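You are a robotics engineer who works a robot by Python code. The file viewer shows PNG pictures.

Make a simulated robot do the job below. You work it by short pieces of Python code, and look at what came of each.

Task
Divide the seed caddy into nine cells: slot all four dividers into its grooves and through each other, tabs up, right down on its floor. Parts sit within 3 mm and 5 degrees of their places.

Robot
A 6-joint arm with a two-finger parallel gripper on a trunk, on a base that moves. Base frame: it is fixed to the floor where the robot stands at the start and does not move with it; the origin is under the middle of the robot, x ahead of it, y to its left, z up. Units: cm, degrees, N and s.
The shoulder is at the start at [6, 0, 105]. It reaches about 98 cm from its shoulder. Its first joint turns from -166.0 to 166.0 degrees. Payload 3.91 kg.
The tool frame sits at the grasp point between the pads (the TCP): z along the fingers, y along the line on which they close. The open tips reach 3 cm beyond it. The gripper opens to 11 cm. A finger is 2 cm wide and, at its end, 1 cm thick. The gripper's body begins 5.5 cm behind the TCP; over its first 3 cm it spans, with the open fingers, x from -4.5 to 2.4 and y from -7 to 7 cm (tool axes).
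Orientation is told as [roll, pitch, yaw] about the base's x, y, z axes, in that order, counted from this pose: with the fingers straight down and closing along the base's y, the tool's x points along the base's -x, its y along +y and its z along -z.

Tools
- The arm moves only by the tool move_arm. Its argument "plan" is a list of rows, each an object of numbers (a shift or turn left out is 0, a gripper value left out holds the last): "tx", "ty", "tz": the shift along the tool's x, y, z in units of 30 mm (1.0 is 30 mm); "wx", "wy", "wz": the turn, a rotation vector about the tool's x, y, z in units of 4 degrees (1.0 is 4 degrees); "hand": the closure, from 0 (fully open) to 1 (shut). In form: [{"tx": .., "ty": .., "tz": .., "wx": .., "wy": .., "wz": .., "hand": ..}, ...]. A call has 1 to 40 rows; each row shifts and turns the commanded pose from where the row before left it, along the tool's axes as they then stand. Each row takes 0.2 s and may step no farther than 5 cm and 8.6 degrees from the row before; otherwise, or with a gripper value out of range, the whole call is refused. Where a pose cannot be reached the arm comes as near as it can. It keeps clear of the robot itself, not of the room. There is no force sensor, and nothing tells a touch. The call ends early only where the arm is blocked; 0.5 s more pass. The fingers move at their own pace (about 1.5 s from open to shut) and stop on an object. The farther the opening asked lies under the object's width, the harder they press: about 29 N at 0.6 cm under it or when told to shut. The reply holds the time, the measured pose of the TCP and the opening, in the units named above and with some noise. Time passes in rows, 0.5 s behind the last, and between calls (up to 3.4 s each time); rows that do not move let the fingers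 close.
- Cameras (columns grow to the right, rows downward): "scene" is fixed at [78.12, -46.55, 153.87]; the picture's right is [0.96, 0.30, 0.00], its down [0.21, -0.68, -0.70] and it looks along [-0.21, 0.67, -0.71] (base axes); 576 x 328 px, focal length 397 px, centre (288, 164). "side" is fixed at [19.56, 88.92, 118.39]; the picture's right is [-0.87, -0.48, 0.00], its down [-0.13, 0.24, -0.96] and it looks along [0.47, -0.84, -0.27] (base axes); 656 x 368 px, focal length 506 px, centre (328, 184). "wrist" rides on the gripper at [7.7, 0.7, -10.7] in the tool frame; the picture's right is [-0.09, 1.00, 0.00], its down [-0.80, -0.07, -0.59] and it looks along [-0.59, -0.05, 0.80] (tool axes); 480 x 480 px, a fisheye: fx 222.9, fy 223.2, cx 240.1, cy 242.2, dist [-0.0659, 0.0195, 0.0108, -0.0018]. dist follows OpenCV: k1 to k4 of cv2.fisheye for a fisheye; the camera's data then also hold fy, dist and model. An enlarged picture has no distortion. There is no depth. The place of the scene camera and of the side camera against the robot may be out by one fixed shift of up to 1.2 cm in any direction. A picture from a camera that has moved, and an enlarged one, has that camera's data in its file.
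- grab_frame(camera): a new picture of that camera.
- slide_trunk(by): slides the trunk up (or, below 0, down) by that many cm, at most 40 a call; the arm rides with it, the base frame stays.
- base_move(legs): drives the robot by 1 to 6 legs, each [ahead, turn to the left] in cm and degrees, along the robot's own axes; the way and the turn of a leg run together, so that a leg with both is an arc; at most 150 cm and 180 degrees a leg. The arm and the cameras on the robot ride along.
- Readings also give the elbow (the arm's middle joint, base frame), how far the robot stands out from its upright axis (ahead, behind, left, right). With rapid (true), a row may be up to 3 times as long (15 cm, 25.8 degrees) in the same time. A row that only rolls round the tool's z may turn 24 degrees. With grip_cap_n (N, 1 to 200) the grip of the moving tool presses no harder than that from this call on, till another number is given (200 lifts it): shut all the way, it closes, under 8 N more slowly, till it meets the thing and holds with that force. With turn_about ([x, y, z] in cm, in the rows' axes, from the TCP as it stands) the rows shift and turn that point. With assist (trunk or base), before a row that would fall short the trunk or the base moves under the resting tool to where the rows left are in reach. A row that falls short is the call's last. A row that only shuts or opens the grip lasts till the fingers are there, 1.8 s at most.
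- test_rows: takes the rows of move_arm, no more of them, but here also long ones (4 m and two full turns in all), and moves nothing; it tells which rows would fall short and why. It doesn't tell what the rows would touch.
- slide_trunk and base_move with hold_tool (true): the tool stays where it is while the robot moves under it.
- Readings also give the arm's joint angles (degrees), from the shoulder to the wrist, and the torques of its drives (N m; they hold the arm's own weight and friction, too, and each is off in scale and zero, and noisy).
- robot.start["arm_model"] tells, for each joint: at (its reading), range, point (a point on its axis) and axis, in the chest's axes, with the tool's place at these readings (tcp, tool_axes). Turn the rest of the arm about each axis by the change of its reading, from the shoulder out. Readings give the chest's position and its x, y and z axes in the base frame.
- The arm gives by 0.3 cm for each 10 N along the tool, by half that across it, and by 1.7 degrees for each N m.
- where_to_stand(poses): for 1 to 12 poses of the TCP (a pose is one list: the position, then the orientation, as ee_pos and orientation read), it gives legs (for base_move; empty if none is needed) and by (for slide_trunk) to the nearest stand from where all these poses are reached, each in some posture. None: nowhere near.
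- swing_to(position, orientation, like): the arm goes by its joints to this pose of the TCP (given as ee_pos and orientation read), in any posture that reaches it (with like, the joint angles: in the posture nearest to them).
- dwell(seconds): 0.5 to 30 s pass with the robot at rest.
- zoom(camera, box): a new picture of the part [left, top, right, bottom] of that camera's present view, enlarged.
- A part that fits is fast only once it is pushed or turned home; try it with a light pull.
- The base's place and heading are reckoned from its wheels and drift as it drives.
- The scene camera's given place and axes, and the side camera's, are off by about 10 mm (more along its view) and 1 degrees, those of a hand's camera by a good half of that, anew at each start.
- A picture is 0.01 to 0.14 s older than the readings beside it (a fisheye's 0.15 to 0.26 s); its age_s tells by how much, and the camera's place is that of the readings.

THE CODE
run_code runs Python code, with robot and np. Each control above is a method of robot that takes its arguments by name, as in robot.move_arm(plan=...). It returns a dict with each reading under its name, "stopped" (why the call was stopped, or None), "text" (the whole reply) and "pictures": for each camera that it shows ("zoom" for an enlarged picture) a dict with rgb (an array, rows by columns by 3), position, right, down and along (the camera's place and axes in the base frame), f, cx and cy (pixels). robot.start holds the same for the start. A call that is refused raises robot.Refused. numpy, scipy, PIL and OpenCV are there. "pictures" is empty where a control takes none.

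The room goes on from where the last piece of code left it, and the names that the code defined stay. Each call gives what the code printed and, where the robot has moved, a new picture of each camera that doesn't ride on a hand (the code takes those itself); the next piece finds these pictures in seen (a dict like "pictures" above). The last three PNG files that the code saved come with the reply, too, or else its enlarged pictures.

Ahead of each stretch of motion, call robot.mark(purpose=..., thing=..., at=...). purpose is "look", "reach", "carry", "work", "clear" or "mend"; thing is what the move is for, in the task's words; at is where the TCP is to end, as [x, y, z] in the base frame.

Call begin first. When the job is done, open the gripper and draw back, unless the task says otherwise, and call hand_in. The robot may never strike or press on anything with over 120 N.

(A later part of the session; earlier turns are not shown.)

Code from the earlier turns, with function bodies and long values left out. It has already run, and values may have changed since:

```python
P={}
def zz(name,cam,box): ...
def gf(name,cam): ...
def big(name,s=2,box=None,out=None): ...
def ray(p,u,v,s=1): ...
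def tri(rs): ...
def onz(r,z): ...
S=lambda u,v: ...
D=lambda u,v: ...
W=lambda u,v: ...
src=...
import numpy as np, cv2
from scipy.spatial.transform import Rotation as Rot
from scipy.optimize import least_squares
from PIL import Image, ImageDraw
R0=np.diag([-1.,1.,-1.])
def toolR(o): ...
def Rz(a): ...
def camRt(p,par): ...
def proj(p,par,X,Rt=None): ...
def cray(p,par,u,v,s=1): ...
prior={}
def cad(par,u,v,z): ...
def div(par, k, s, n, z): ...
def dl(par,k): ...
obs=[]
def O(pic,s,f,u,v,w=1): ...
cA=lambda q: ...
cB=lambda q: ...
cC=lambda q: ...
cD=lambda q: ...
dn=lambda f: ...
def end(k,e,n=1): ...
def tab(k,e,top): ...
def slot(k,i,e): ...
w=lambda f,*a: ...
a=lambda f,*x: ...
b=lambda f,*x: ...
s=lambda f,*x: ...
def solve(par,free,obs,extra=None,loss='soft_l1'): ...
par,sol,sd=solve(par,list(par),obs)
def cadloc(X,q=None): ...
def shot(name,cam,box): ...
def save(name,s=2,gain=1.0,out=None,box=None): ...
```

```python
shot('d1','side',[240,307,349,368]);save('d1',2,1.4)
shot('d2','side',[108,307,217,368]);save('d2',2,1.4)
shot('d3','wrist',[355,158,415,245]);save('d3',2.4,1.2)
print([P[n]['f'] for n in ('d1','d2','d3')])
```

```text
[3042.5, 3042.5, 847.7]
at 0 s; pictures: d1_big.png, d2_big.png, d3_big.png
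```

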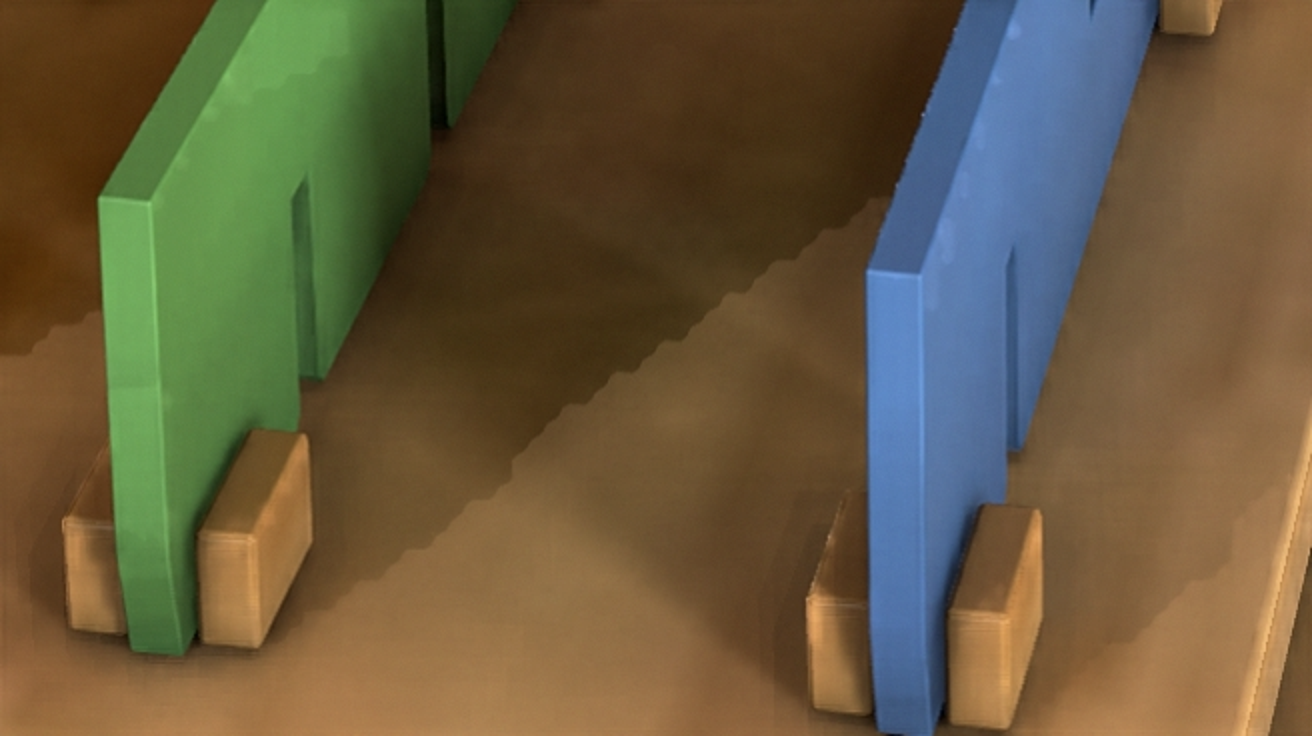

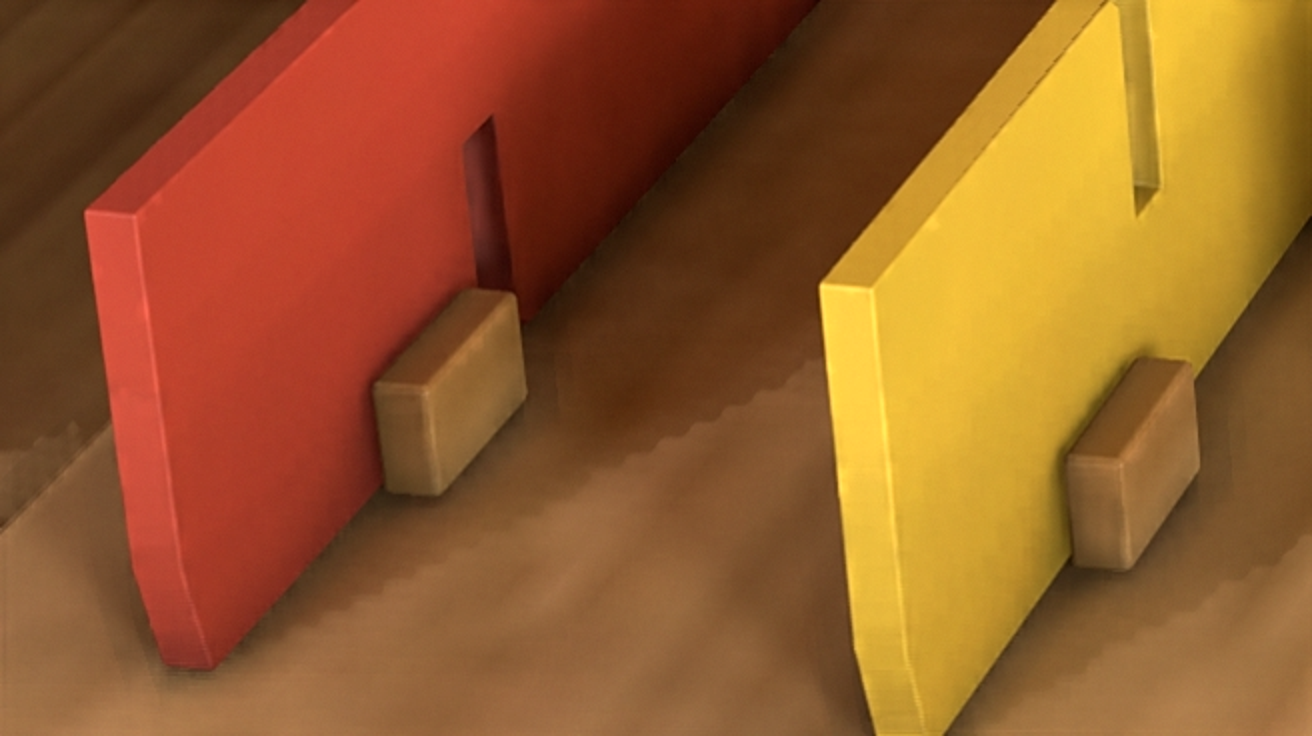

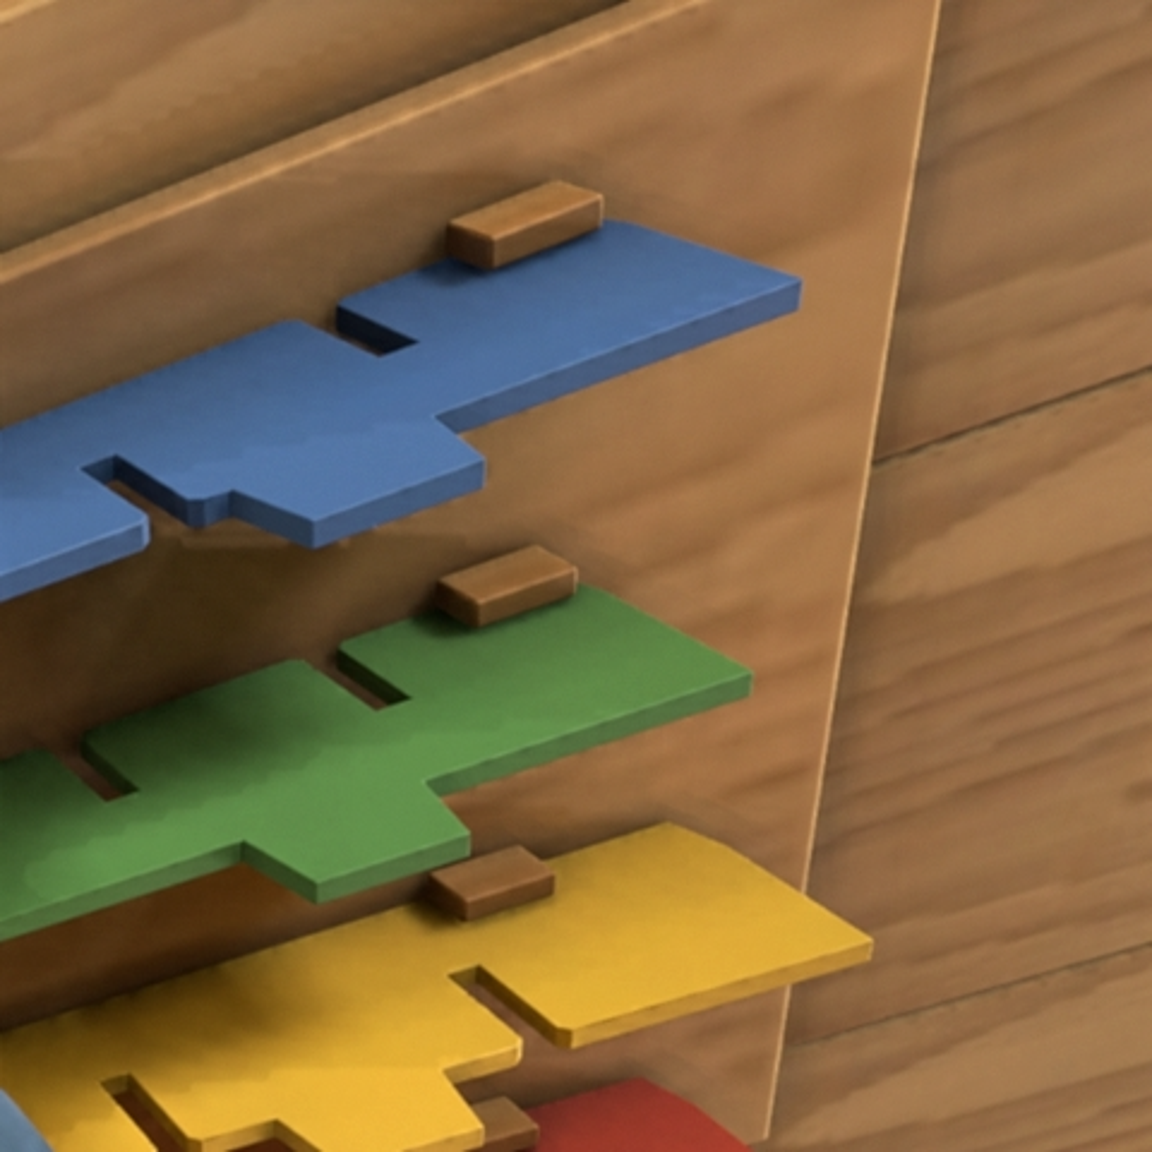

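```python
src2=r'''
from scipy.ndimage import map_coordinates, gaussian_filter
SL=dict(y=(1,1),r=(1,-1),b=(1,-1),g=(-1,-1))  # slot 0, slot 1: +1 up, -1 down
def slots(q,k):
    return (-q['gu1'],-q['gu0']) if k in 'yr' else (-q['gv1'],-q['gv0'])
def outline(q,k):
    l=q['Ll' if k in 'yr' else 'Ls']/2;H=q['dH'];s=slots(q,k);w=q['sw']/2;c=q['sc'];m=(s[0]+s[1])/2
    p=[(-l,0),(-l,-H+q['eh']),(-l+q['ew'],-H)]
    for i in (0,1):
        if SL[k][i]<0: p+=[(s[i]-w-c,-H),(s[i]-w,-H+c),(s[i]-w,-q['sdd']),(s[i]+w,-q['sdd']),(s[i]+w,-H+c),(s[i]+w+c,-H)]
    p+=[(l-q['ew'],-H),(l,-H+q['eh']),(l,0)]
    def up(i): return [(s[i]+w+c,0),(s[i]+w,-c),(s[i]+w,-q['sd']),(s[i]-w,-q['sd']),(s[i]-w,-c),(s[i]-w-c,0)] if SL[k][i]>0 else []
    p+=up(1)+[(m+q['tb']/2,0),(m+q['tw']/2,q['tH']),(m-q['tw']/2,q['tH']),(m-q['tb']/2,0)]+up(0)
    return np.array(p)
def divmodel(q,k):
    p=outline(q,k);n=len(p);t=q['th']/2
    V=np.concatenate([np.c_[p[:,0],np.full(n,t),p[:,1]],np.c_[p[:,0],np.full(n,-t),p[:,1]]])
    return V
def divedges(q,k):
    n=len(outline(q,k));E=[]
    for i in range(n):
        j=(i+1)%n;E+=[(i,j),(n+i,n+j),(i,n+i)]
    return np.array(E)
def inpoly(p,x,y):
    c=np.zeros(len(x),bool)
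    for i in range(len(p)):
        a,b=p[i],p[i-1]
        if a[1]!=b[1]: c^=((a[1]>y)!=(b[1]>y))&(x<(b[0]-a[0])*(y-a[1])/(b[1]-a[1])+a[0])
    return c
def divocc(q,k,o,X,eps=0.03):
    p=outline(q,k);t=q['th']/2;d=o-X;L=np.linalg.norm(d,axis=1);d=d/L[:,None]
    oc=np.zeros(len(X),bool)
    dy=np.where(np.abs(d[:,1])<1e-9,1e-9,d[:,1])
    a=(-t*0.98-X[:,1])/dy;b=(t*0.98-X[:,1])/dy
    lo=np.maximum(np.minimum(a,b),eps);hi=np.minimum(np.maximum(a,b),np.minimum(L,60));ok=hi>lo
    if not ok.any(): return oc
    for f in list(np.linspace(0,1,25)**2):
        Y=X[ok]+d[ok]*(lo[ok]+(hi[ok]-lo[ok])*f)[:,None]
        oc[ok]|=inpoly(p,Y[:,0],Y[:,2])
    return oc
def cadmodel(q,k=None):
    l,w,H=q['L']/2,q['W']/2,q['cH'];li,wi=l-q['wt']-q['lt'],w-q['wt']-q['lt'];fd=q['fd'];g=q['gw']/2
    E=[]
    c=[(-l,w),(l,w),(l,-w),(-l,-w)]
    for i in range(4):
        a,b=c[i],c[(i+1)%4]
        E+=[((*a,0),(*b,0)),((*a,-0.2),(*a,-H+0.3))]
    for sg in (1,-1):
        us=[-li,q['gu0']-g,q['gu0']+g,q['gu1']-g,q['gu1']+g,li];vs=[-wi,q['gv0']-g,q['gv0']+g,q['gv1']-g,q['gv1']+g,wi]
        for u in us[1:5]: E.append(((u,sg*wi,-0.5),(u,sg*wi,-fd+0.3)))
        for v in vs[1:5]: E.append(((sg*li,v,-0.5),(sg*li,v,-fd+0.3)))
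        for i in (0,2,4):
            E.append(((us[i]+.2,sg*wi,-fd),(us[i+1]-.2,sg*wi,-fd)));E.append(((sg*li,vs[i]+.2,-fd),(sg*li,vs[i+1]-.2,-fd)))
            E.append(((us[i]+.3,sg*wi,-q['lz']),(us[i+1]-.3,sg*wi,-q['lz'])));E.append(((sg*li,vs[i]+.3,-q['lz']),(sg*li,vs[i+1]-.3,-q['lz'])))
        for u in us[1:5]: E.append(((u,sg*(wi+0.1),-q['lz']),(u,sg*(wi+q['lt']-0.1),-q['lz'])))
        for v in vs[1:5]: E.append(((sg*(li+0.1),v,-q['lz']),(sg*(li+q['lt']-0.1),v,-q['lz'])))
        E.append(((-li,sg*(w-q['wt']),0),(li,sg*(w-q['wt']),0)));E.append(((sg*(l-q['wt']),-wi,0),(sg*(l-q['wt']),wi,0)))
    return np.array(E,float).reshape(-1,3)
def cadkinds():
    K=['rim','vert']*4
    for sg in (1,-1):
        K+=['groove']*8+['floor','floor','ltop','ltop']*3+['gtop']*8+['inner']*2
    return K
def cadboxes(q):
    l,w,H=q['L']/2,q['W']/2,q['cH'];wt=q['wt'];li,wi=l-wt-q['lt'],w-wt-q['lt'];g=q['gw']/2;z=-q['lz']
    B=[((-l,-w,-H),(l,w,-q['fd'])),((-l,-w,-H),(-l+wt,w,0)),((l-wt,-w,-H),(l,w,0)),((-l,-w,-H),(l,-w+wt,0)),((-l,w-wt,-H),(l,w,0))]
    us=[-l+wt,q['gu0']-g,q['gu0']+g,q['gu1']-g,q['gu1']+g,l-wt];vs=[-wi,q['gv0']-g,q['gv0']+g,q['gv1']-g,q['gv1']+g,wi]
    for i in (0,2,4):
        B+=[((us[i],wi,-H),(us[i+1],w,z)),((us[i],-w,-H),(us[i+1],-wi,z)),((li,vs[i],-H),(l,vs[i+1],z)),((-l,vs[i],-H),(-li,vs[i+1],z))]
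    return np.array(B)
def boxocc(B,o,X,sh=0.01):
    d=o-X;d=np.where(np.abs(d)<1e-9,1e-9,d)
    a=(B[None,:,0]+sh-X[:,None])/d[:,None];b=(B[None,:,1]-sh-X[:,None])/d[:,None]
    lo=np.minimum(a,b).max(2);hi=np.maximum(a,b).min(2)
    return ((hi>np.maximum(lo,0))&(lo<1)).any(1)
def rv(q,k): return Rot.from_rotvec(np.radians([q[k+'_r%d'%i] for i in range(3)])).as_matrix()
def tv(q,k): return np.array([q[k+'_t%d'%i] for i in range(3)])
ST={}
def toolpose(q,st):
    R,t=ST[st]['R'],ST[st]['t']
    if st+'_t0' in q: return rv(q,st)@R,t+tv(q,st)
    return R,t
def camRt(p,q):
    R=np.stack([p['right'],p['down'],p['along']],1)
    if '_R' not in p:
        U,_,Vt=np.linalg.svd(R);p['_R']=U@Vt
    R=p['_R'];c=p['cam']
    t=p['position']+R@tv(q,c);R=R@rv(q,c)
    k=p.get('st')
    if c=='wrist' and k is not None and k+'_t0' in q:
        r=rv(q,k);t0=ST[k]['t'];t=t0+r@(t-t0)+tv(q,k);R=r@R
    return R,t
def pose(q,key,st=None):
    if key[0]=='H':   # held: in the tool's frame (s = x, z = -tool z)
        Rt,tt=toolpose(q,st)
        return Rt@rv(q,key)@np.diag([1.,-1,-1]),tt+Rt@tv(q,key)
    return Rz(q[key+'_yaw'])@Rot.from_rotvec(np.radians([q.get(key+'_lean',0),q.get(key+'_tilt',0),0])).as_matrix(),tv(q,key)
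def verts(q,k): return cadmodel(q) if k=='c' else divmodel(q,k)
def edges(q,k): return np.arange(len(cadmodel(q))).reshape(-1,2) if k=='c' else divedges(q,k)
def gripboxes(gap):
    g=gap/2
    return np.array([((-1.15,g,-1),(1.15,g+1.3,3.1)),((-1.15,-g-1.3,-1),(1.15,-g,3.1)),((-1.3,g,-6),(1.3,g+2.4,-0.5)),((-1.3,-g-2.4,-6),(1.3,-g,-0.5)),((-4.6,-7.2,-9),(2.6,7.2,-5.3)),((-5,-7.2,-30),(4,7.2,-9))])
def samples(name,q,step=7,kinds=('rim','groove','floor','inner','vert')):
    p=P[name];Rt=camRt(p,q);h,w=p['rgb'].shape[:2];out=[]
    poses={k:pose(q,key,p.get('st')) for k,key in p['objs'].items()}
    for k,(R,t) in poses.items():
        if k in p.get('skip',''): continue
        V=verts(q,k)@R.T+t;E=edges(q,k);uv=proj(p,q,V,Rt);ei=[];fr=[]
        for i,(a,b) in enumerate(E):
            if k=='c' and cadkinds()[i] not in kinds: continue
            L=np.linalg.norm(uv[a]-uv[b])
            if L<8 or not np.isfinite(L): continue
            n=int(min(max(1,(L-6)//step),150));f=(4+(L-8)*(np.arange(n)+.5)/n)/L
            ei+=[i]*n;fr+=list(f)
        if not ei: continue
        ei=np.array(ei);fr=np.array(fr);X=V[E[ei,0]]*(1-fr[:,None])+V[E[ei,1]]*fr[:,None]
        x=proj(p,q,X,Rt);ok=(x[:,0]>8)&(x[:,0]<w-8)&(x[:,1]>8)&(x[:,1]<h-8)&((X-Rt[1])@Rt[0][:,2]>1)
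        ei,fr,X,x=ei[ok],fr[ok],X[ok],x[ok]
        if not len(ei): continue
        oc=np.zeros(len(X),bool)
        for k2,(R2,t2) in poses.items():
            Xl=(X-t2)@R2;ol=(Rt[1]-t2)@R2
            oc|=boxocc(cadboxes(q),ol,Xl) if k2=='c' else divocc(q,k2,ol,Xl)
        if p.get('st') in ST:
            R2,t2=toolpose(q,p['st']);B=gripboxes(ST[p['st']]['gap'])
            if p['cam']!='wrist': B=np.concatenate([B,[((0,-3,-16),(10,4,-7.5))]])
            oc|=boxocc(B,(Rt[1]-t2)@R2,(X-t2)@R2)
        ok=~oc;ei,fr,X,x=ei[ok],fr[ok],X[ok],x[ok]
        if not len(ei): continue
        d=V[E[ei,1]]-V[E[ei,0]];d/=np.linalg.norm(d,axis=1)[:,None]
        tg=proj(p,q,X+0.01*d,Rt)-x;tg/=np.linalg.norm(tg,axis=1)[:,None]
        out.append(dict(pic=name,k=k,a=E[ei,0],b=E[ei,1],ei=ei,fr=fr,x=x,tg=tg,n=np.c_[-tg[:,1],tg[:,0]]))
    return out
def match(s,rng,thr=1.2):
    p=P[s['pic']]
    if '_g' not in p: p['_g']=gaussian_filter(np.sqrt(p['rgb'].astype(float)*255),(0.7,0.7,0))
    im=p['_g'];r=np.arange(-rng-1,rng+1.01,0.25);pr=0
    for tt in (-2,-1,0,1,2):
        Q=s['x'][:,None]+s['n'][:,None]*r[None,:,None]+tt*s['tg'][:,None]-0.5
        pr=pr+np.stack([map_coordinates(im[...,c],[Q[...,1],Q[...,0]],order=1,mode='nearest') for c in range(3)],-1)/5
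    g=np.linalg.norm(pr[:,4:]-pr[:,:-4],axis=2);rr=r[2:-2]
    g=gaussian_filter(g,(0,1.0))
    pk=np.zeros_like(g,bool);pk[:,1:-1]=(g[:,1:-1]>g[:,:-2])&(g[:,1:-1]>=g[:,2:])
    sc=np.where(pk,np.sqrt(g)*np.exp(-0.5*(rr/(0.6*rng))**2),0);j=np.clip(sc.argmax(1),1,len(rr)-2);i=np.arange(len(j))
    a,b,c=g[i,j-1],g[i,j],g[i,j+1];off=rr[j]+0.25*np.clip(0.5*(a-c)/(a-2*b+c-1e-9),-1,1)
    ok=(sc[i,j]>0)&(b>thr*2)
    m={k:(v[ok] if isinstance(v,np.ndarray) else v) for k,v in s.items()}
    m['m']=(s['x']+s['n']*off[:,None])[ok];m['off']=off[ok];m['w']=np.clip(b[ok]/12,0.2,1)
    return m
def fit(q,names,free,rngs=(6,4,3),extra=None,kinds=('rim','groove','floor','inner','vert'),step=7,verbose=True,sig=2.0):
    q=dict(q)
    for rng in rngs:
        M=[match(s,rng) for n in names for s in samples(n,q,step,kinds)];M=[m for m in M if len(m['fr'])]
        def eres(qq):
            r=[];C={};Vs={}
            for m in M:
                p=P[m['pic']];k=m['k']
                if m['pic'] not in C: C[m['pic']]=camRt(p,qq)
                if k not in Vs: Vs[k]=verts(qq,k)
                R,t=pose(qq,p['objs'][k],p.get('st'));V=Vs[k]
                X=(V[m['a']]*(1-m['fr'][:,None])+V[m['b']]*m['fr'][:,None])@R.T+t
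                r.append(((proj(p,qq,X,C[m['pic']])-m['m'])*m['n']).sum(1))
            return np.concatenate(r)
        W0=np.concatenate([m['w'] for m in M])/sig
        def pres(qq):
            r=[(qq[k]-prior[k][0])/prior[k][1] for k in free if k in prior]
            if extra: r+=list(extra(qq))
            return np.array(r)
        f=lambda qq:np.concatenate([eres(qq),pres(qq)])
        r0=f(q);J=np.zeros((len(r0),len(free)))
        for i,k in enumerate(free):
            qq=dict(q);qq[k]+=1e-3;J[:,i]=(f(qq)-r0)/1e-3
        ne=len(W0);dx=np.zeros(len(free))
        for it in range(12):
            e=(r0+J@dx)[:ne];w=np.ones(len(r0));w[:ne]=W0/np.sqrt(1+(e/max(0.5,rng/6))**2)
            A=J*w[:,None];Hs=A.T@A+1e-4*np.eye(len(free));dx=-np.linalg.solve(Hs,A.T@(r0*w))
        for k,d in zip(free,dx): q[k]+=d
    sd=dict(zip(free,np.sqrt(np.diag(np.linalg.inv(Hs)))))
    e=eres(q)
    if verbose:
        i=0;s=[]
        for m in M:
            n=len(m['fr']);s.append('%s/%s n%d %.2f'%(m['pic'],m['k'],n,np.median(np.abs(e[i:i+n]))));i+=n
        print('; '.join(s))
    return q,sd
def show(q,sd,keys=None): print(' '.join('%s=%.3f(%.3f)'%(k,q[k],sd.get(k,0)) for k in (keys or sd)))
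def overlay(name,q,s=2,gain=1.3,out=None,kinds=('rim','groove','floor','inner','vert','ltop','gtop')):
    p=P[name];a=np.clip(p['rgb'].astype(float)*gain,0,255).astype(np.uint8)
    im=Image.fromarray(a);im=im.resize((int(im.width*s),int(im.height*s)),Image.BICUBIC);d=ImageDraw.Draw(im)
    for m in samples(name,q,4,kinds):
        for x in m['x']*s: d.rectangle([x[0]-1,x[1]-1,x[0],x[1]],fill=(0,255,255) if m['k']=='c' else (255,255,255))
    im.save(out or name+'_ov.png')
def add6(q,k,st,sr,t=(0,0,0)):
    for i in range(3):
        q[k+'_t%d'%i]=t[i];prior[k+'_t%d'%i]=(t[i],st[i] if np.ndim(st) else st);q[k+'_r%d'%i]=0;prior[k+'_r%d'%i]=(0,sr[i] if np.ndim(sr) else sr)
def k6(k): return [k+'_t%d'%i for i in range(3)]+[k+'_r%d'%i for i in range(3)]
def k4(k): return [k+'_t%d'%i for i in range(3)]+[k+'_yaw']
'''
open('lib2.py','w').write(src2); exec(src2)
# redo the corner fit with a tapered tab
par['tb']=3.6
def tab(k,e,top): return lambda q:div(q,k,q[k+'tab']+e*q['tw' if top else 'tb']/2,q['th']/2,top*q['tH'])
obs2=[o for i,o in enumerate(obs) if np.abs(proj(P[o[0]],par,o[1](par))[0]-o[2]).max()<1.6]
par2,sol,sd=solve(par,[k for k in par if k not in('tb','tw','tH') and 'tab' not in k],obs2)
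print(np.sqrt(np.mean(sol.fun**2)));print(' '.join('%s=%.2f'%(k,par2[k]) for k in par2))
q={k:v for k,v in par2.items() if k.split('_')[0] in('scene','side','wrist')}
for k in 'L W cH Ll Ls th tH sd'.split(): q[k]=par2[k]
q.update(wt=0.8,lt=0.8,fd=5.7,gw=0.7,lz=0.15,gu0=-5.3,gu1=2.33,gv0=-3.65,gv1=1.85,dH=5.5,sw=0.68,sc=0.15,sdd=2.65,eh=1.2,ew=0.4,tb=3.6,tw=2.9)
q.update(C_t0=par2['cx'],C_t1=par2['cy'],C_t2=par2['cz'],C_yaw=par2['cyaw'])
for k in 'bgyr': q.update({'R'+k+'_t0':par2[k+'x'],'R'+k+'_t1':par2[k+'y'],'R'+k+'_t2':par2['dz'],'R'+k+'_yaw':par2[k+'yaw'],'R'+k+'_lean':0})
ST['s0']=dict(R=toolR(robot.start['orientation']),t=np.array(robot.start['ee_pos']),gap=11)
state=dict(c='C',b='Rb',g='Rg',y='Ry',r='Rr')
for n in P: P[n]['objs']=dict(state);P[n]['st']='s0'
overlay('cadS',q,2.4);overlay('sideA',q);overlay('rackW',q,2.4)
```

```text
0.5071646889777633
scene_t0=-1.10 scene_r0=-0.96 scene_t1=1.17 scene_r1=0.14 scene_t2=0.56 scene_r2=0.05 side_t0=0.24 side_r0=-0.30 side_t1=0.36 side_r1=0.00 side_t2=-0.06 side_r2=0.20 wrist_t0=0.06 wrist_r0=0.26 wrist_t1=0.18 wrist_r1=0.11 wrist_t2=-0.05 wrist_r2=-0.13 cx=70.53 cy=-0.38 cyaw=-9.91 cz=84.61 L=25.17 W=18.98 cH=6.92 bx=49.71 by=34.47 byaw=108.88 bs0=-1.85 bs1=3.66 btab=0.94 gx=57.35 gy=37.07 gyaw=108.89 gs0=-1.83 gs1=3.63 gtab=0.93 yx=64.99 yy=39.68 yyaw=109.00 ys0=-2.34 ys1=5.31 ytab=1.42 rx=72.63 ry=42.28 ryaw=108.89 rs0=-2.29 rs1=5.25 rtab=1.52 dz=84.10 Ll=23.14 Ls=17.05 th=0.56 tw=3.04 tH=2.07 sd=2.81 sw=0.58 tb=3.60
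at 0 s; pictures: cadS_ov.png, sideA_ov.png, rackW_ov.png
```

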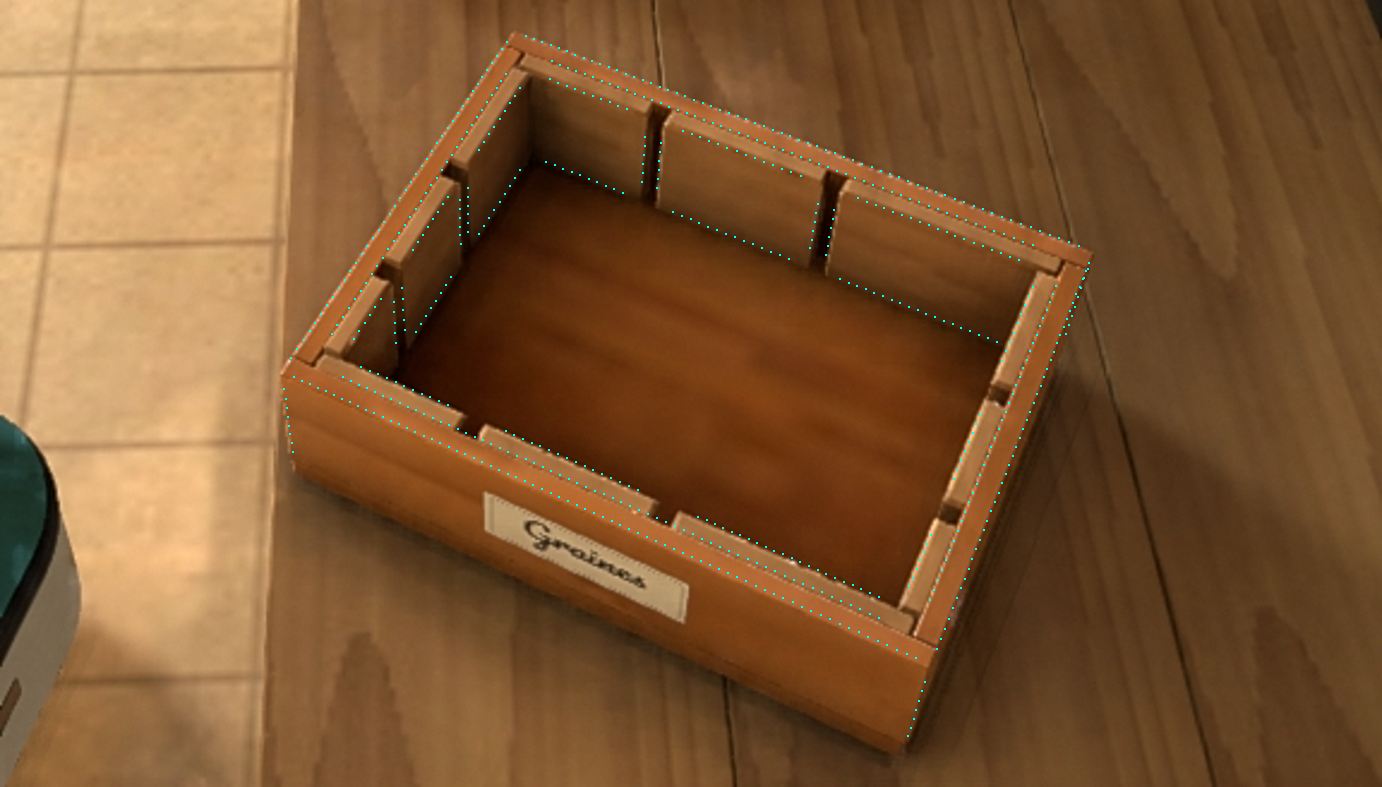

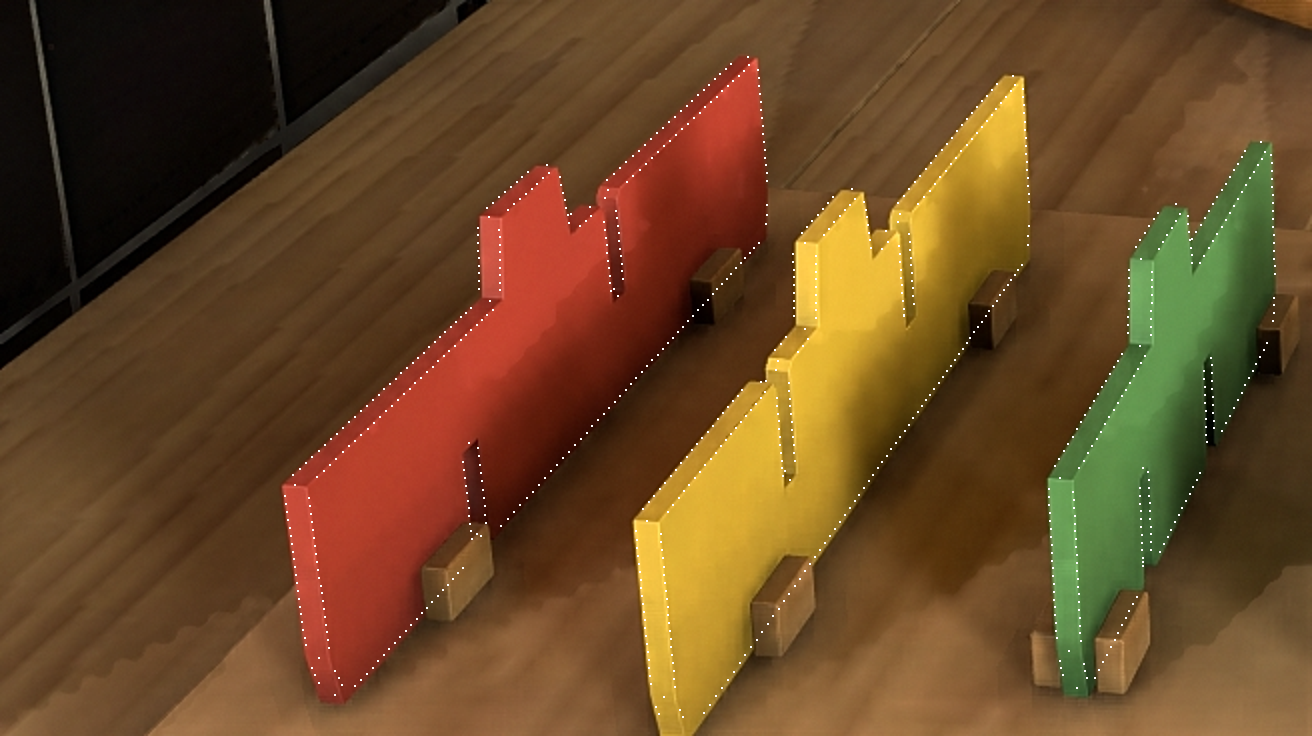

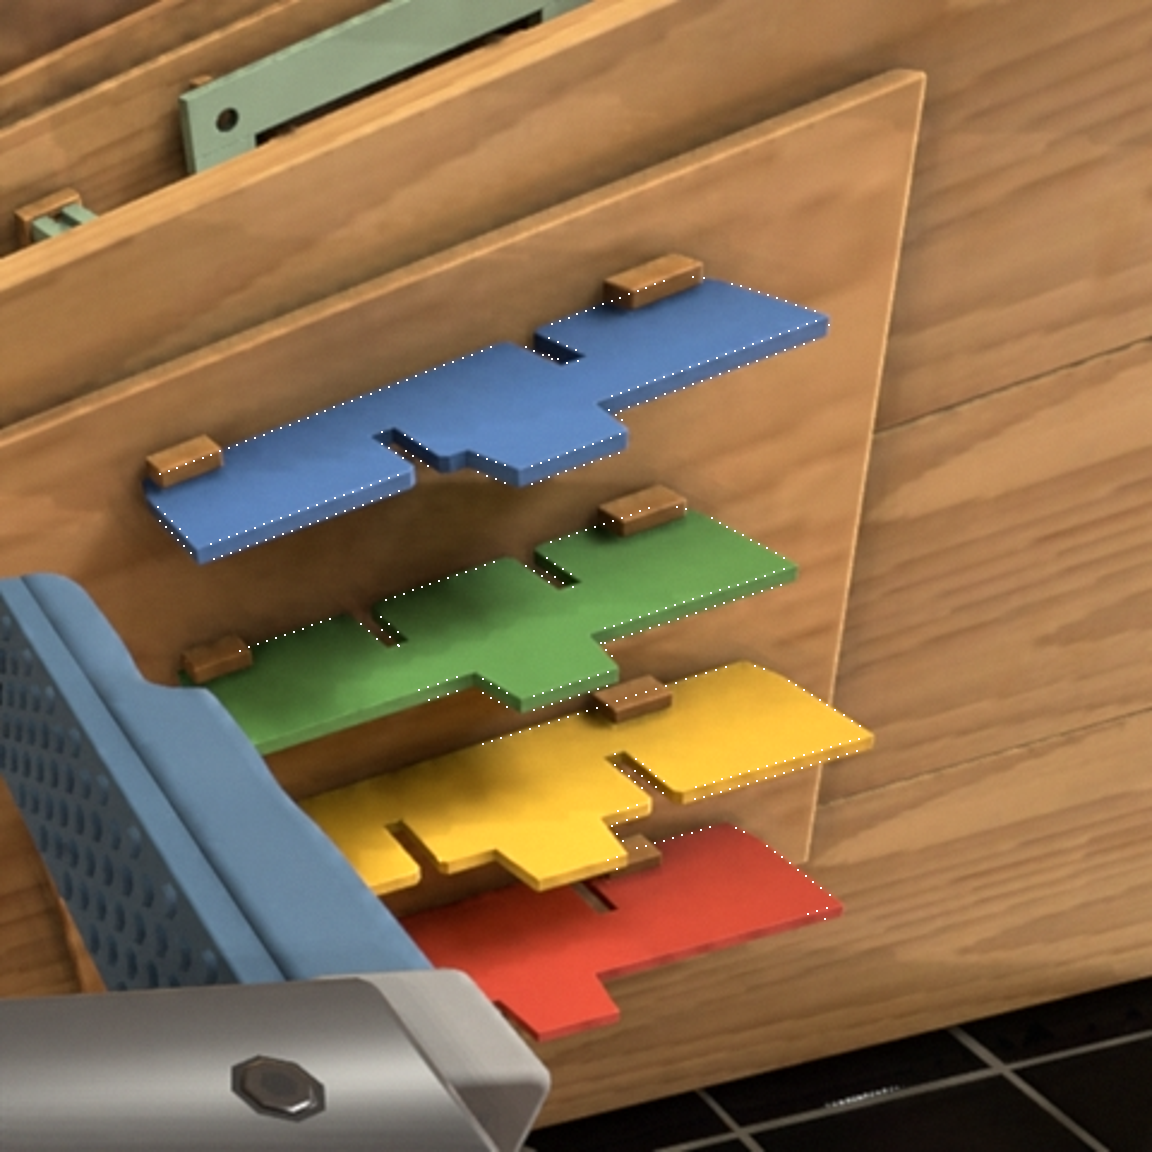

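```python
CUR=dict(st='s0')
_shot=shot
def shot(name,cam,box):
    z=_shot(name,cam,box);z['objs']=dict(state);z['st']=CUR['st'];return z
BASEP={c:dict(robot.start['pictures'][c],cam=c) for c in ('scene','side')}
def tiles(name,cam,X,q,mag=6,margin=6):
    if cam=='wrist':
        p=dict(robot.grab_frame(camera='wrist')['pictures']['wrist'],cam='wrist',st=CUR['st'])
    else: p=BASEP[cam]
    h,w=p['rgb'].shape[:2];uv=proj(p,q,X)
    lo=np.maximum(uv.min(0)-margin,0);hi=np.minimum(uv.max(0)+margin,[w,h]);sz=np.array([w,h])/mag
    n=np.maximum(1,np.ceil((hi-lo)/sz-0.1)).astype(int);names=[]
    for i in range(n[0]):
        for j in range(n[1]):
            c=lo+(hi-lo)*(np.array([i,j])+.5)/n
            c=np.clip(c,sz/2,np.array([w,h])-sz/2)
            if not ((np.abs(uv-c)<sz/2).all(1)).any(): continue
            nm='%s%d%d'%(name,i,j)
            try: shot(nm,cam,[*(c-sz/2),*(c+sz/2)]);names.append(nm)
            except robot.Refused as e: print('refused',nm,e)
    return names
def wpts(q,k,key=None,st=None):
    R,t=pose(q,key or state[k],st or CUR['st']);V=verts(q,k)@R.T+t;E=edges(q,k)
    return np.concatenate([V[E[:,0]]*(1-f)+V[E[:,1]]*f for f in (0,.25,.5,.75)])
rackpts=np.concatenate([wpts(q,k) for k in 'bgyr'])
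N0=tiles('a_cs','scene',wpts(q,'c'),q)+tiles('a_cd','side',wpts(q,'c'),q)+tiles('a_rs','scene',rackpts,q)+tiles('a_rd','side',rackpts,q)
N0+=['cadW','rackW','c3','d3']
print(N0)
shape='L W Ll Ls th tH sd wt lt fd gw gu0 gu1 gv0 gv1 dH sw sdd eh ew tb tw'.split()
for k in shape: prior[k]=(q[k],0.5)
camk=k6('scene')+k6('side')+k6('wrist')
rackk=[x for k in 'bgyr' for x in k4('R'+k)+['R'+k+'_lean']]
import time;t0=time.time()
q,sd=fit(q,N0,camk+shape+k4('C')+rackk,rngs=(5,4,3,2))
show(q,sd);print(time.time()-t0)
shot('gS','scene',[150,30,240,120]);save('gS',2,1.4)
shot('gD','side',[400,35,500,115]);save('gD',2,1.2)
```

```text
['a_cs00', 'a_cs01', 'a_cs02', 'a_cs10', 'a_cs11', 'a_cs12', 'a_cd00', 'a_cd01', 'a_cd10', 'a_cd11', 'a_rs00', 'a_rs01', 'a_rs10', 'a_rs11', 'a_rd00', 'a_rd01', 'a_rd10', 'a_rd11', 'a_rd20', 'a_rd21', 'cadW', 'rackW', 'c3', 'd3']
a_cs00/c n234 0.27; a_cs01/c n216 0.20; a_cs02/c n54 0.12; a_cs10/c n192 0.12; a_cs11/c n164 0.16; a_cs12/c n141 0.16; a_cd00/c n399 0.30; a_cd01/c n144 0.44; a_cd01/g n4 0.32; a_cd01/y n39 0.29; a_cd10/c n383 0.30; a_cd11/c n204 0.50; a_rs00/b n98 0.29; a_rs00/g n94 0.33; a_rs00/y n120 0.29; a_rs01/b n95 0.27; a_rs01/g n91 0.29; a_rs01/y n106 0.29; a_rs10/g n49 0.25; a_rs10/y n121 0.27; a_rs10/r n120 0.28; a_rs11/g n72 0.31; a_rs11/y n106 0.30; a_rs11/r n100 0.21; a_rd00/y n4 0.21; a_rd00/r n233 0.22; a_rd01/y n133 0.37; a_rd01/r n180 0.27; a_rd10/g n87 0.31; a_rd10/y n202 0.27; a_rd10/r n110 0.24; a_rd11/g n174 0.32; a_rd11/y n187 0.30; a_rd11/r n3 0.09; a_rd20/c n11 0.53; a_rd20/b n130 0.56; a_rd20/g n132 0.35; a_rd21/b n167 0.19; a_rd21/g n144 0.26; cadW/c n218 0.27; rackW/b n125 0.23; rackW/g n83 0.21; rackW/y n57 0.12; rackW/r n15 0.38; c3/c n264 0.33; d3/b n162 0.20; d3/g n137 0.16; d3/y n96 0.20; d3/r n12 0.40
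scene_t0=-1.062(0.572) scene_t1=1.269(0.447) scene_t2=0.705(0.645) scene_r0=-0.916(0.058) scene_r1=0.097(0.243) scene_r2=-0.062(0.251) side_t0=0.238(0.615) side_t1=0.471(0.424) side_t2=-0.034(0.684) side_r0=-0.289(0.022) side_r1=0.030(0.332) side_r2=0.229(0.100) wrist_t0=0.087(0.363) wrist_t1=0.221(0.363) wrist_t2=-0.090(0.362) wrist_r0=0.358(0.093) wrist_r1=0.088(0.213) wrist_r2=-0.186(0.279) L=25.126(0.195) W=19.092(0.149) Ll=23.211(0.181) Ls=17.123(0.136) th=0.558(0.006) tH=2.006(0.018) sd=2.881(0.035) wt=0.801(0.008) lt=0.879(0.011) fd=5.678(0.046) gw=0.705(0.014) gu0=-5.250(0.042) gu1=2.423(0.021) gv0=-3.635(0.031) gv1=1.821(0.021) dH=5.626(0.045) sw=0.693(0.015) sdd=2.768(0.040) eh=1.329(0.122) ew=0.304(0.028) tb=3.467(0.046) tw=2.778(0.038) C_t0=70.476(0.454) C_t1=-0.396(0.426) C_t2=84.572(0.477) C_yaw=-9.939(0.346) Rb_t0=49.672(0.404) Rb_t1=34.491(0.417) Rb_t2=84.044(0.479) Rb_yaw=108.934(0.346) Rb_lean=0.180(0.081) Rg_t0=57.304(0.428) Rg_t1=37.100(0.437) Rg_t2=84.057(0.479) Rg_yaw=108.956(0.346) Rg_lean=0.074(0.073) Ry_t0=64.930(0.459) Ry_t1=39.726(0.461) Ry_t2=84.071(0.479) Ry_yaw=108.974(0.346) Ry_lean=0.065(0.087) Rr_t0=72.568(0.496) Rr_t1=42.336(0.490) Rr_t2=84.080(0.480) Rr_yaw=108.974(0.346) Rr_lean=0.045(0.104)
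10.24116325378418
at 0 s; pictures: gS_big.png, gD_big.png
```

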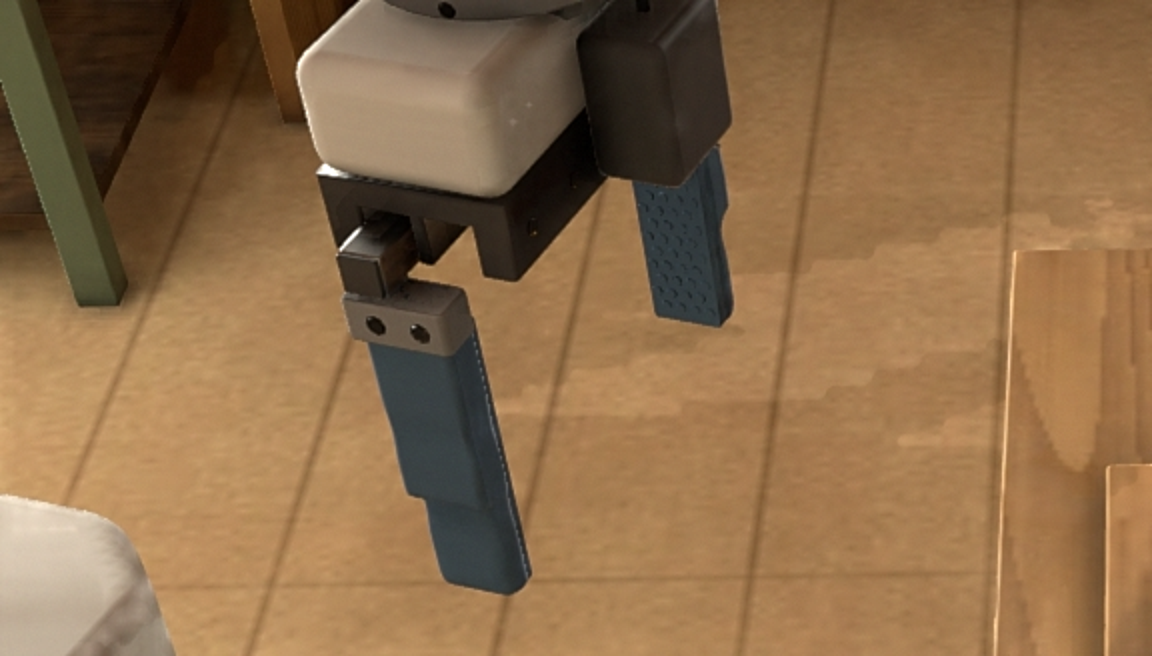

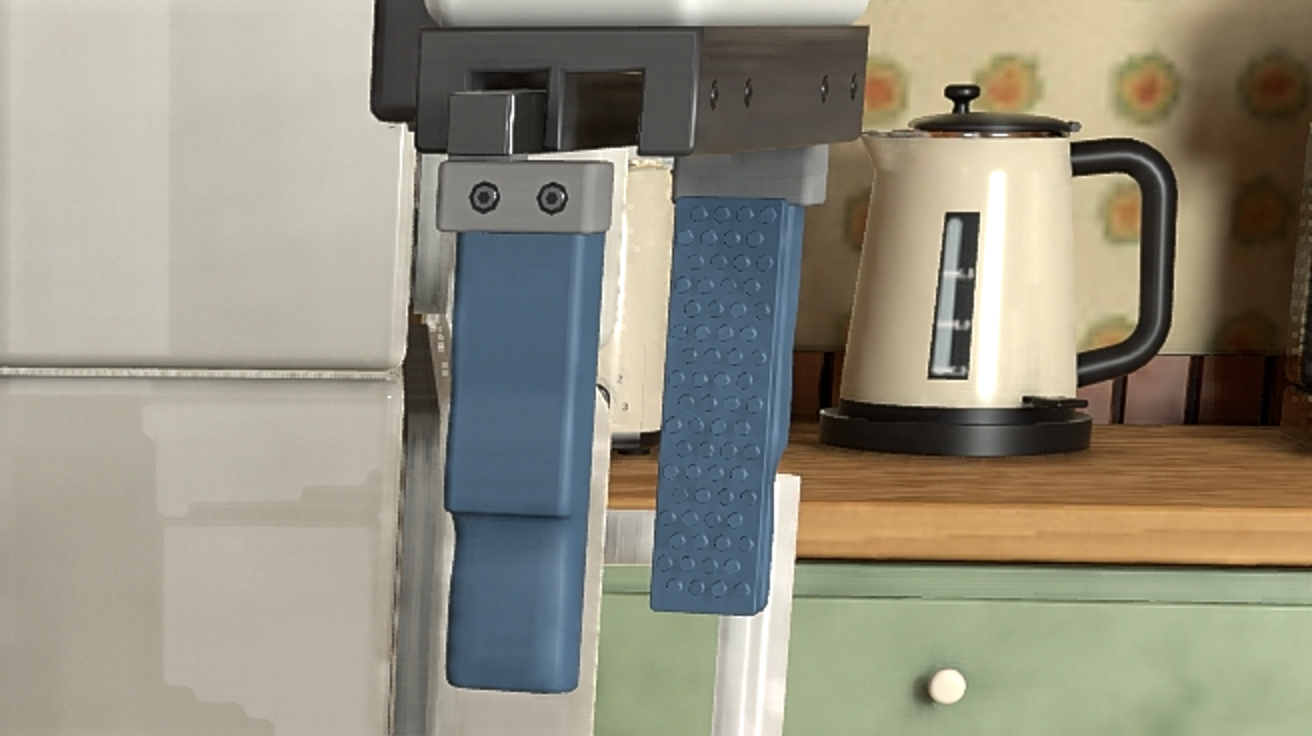

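```python
shot('fL','wrist',[95,195,185,285]);shot('fR','wrist',[290,185,380,275])
def padpts(st,q):
    R,t=toolpose(q,st);g=ST[st]['gap']/2;L=[]
    for sg in(1,-1):
        for a,b in [((1,-4.5),(1,3)),((-1,-4.5),(-1,3)),((-1,3),(1,3))]:
            for f in np.linspace(0,1,30): L.append([a[0]+(b[0]-a[0])*f,sg*g,a[1]+(b[1]-a[1])*f])
    return np.array(L)@R.T+t
def ovpts(name,q,X,s=2,gain=1.3):
    p=P[name];a=np.clip(p['rgb'].astype(float)*gain,0,255).astype(np.uint8)
    im=Image.fromarray(a);im=im.resize((int(im.width*s),int(im.height*s)),Image.BICUBIC);d=ImageDraw.Draw(im)
    for x in proj(p,q,X)*s: d.rectangle([x[0]-1,x[1]-1,x[0],x[1]],fill=(255,255,0))
    return im
def hcat(ims,out):
    W_=sum(i.width for i in ims);H_=max(i.height for i in ims);o=Image.new('RGB',(W_,H_));x=0
    for i in ims:o.paste(i,(x,0));x+=i.width
    o.save(out)
X=padpts('s0',q)
hcat([ovpts('fL',q,X,1.6,1.6),ovpts('fR',q,X,1.6,1.6)],'f.png');ovpts('gS',q,X).save('gS_ov.png');ovpts('gD',q,X).save('gD_ov.png')
```

```text
at 0 s; pictures: f.png, gS_ov.png, gD_ov.png
```

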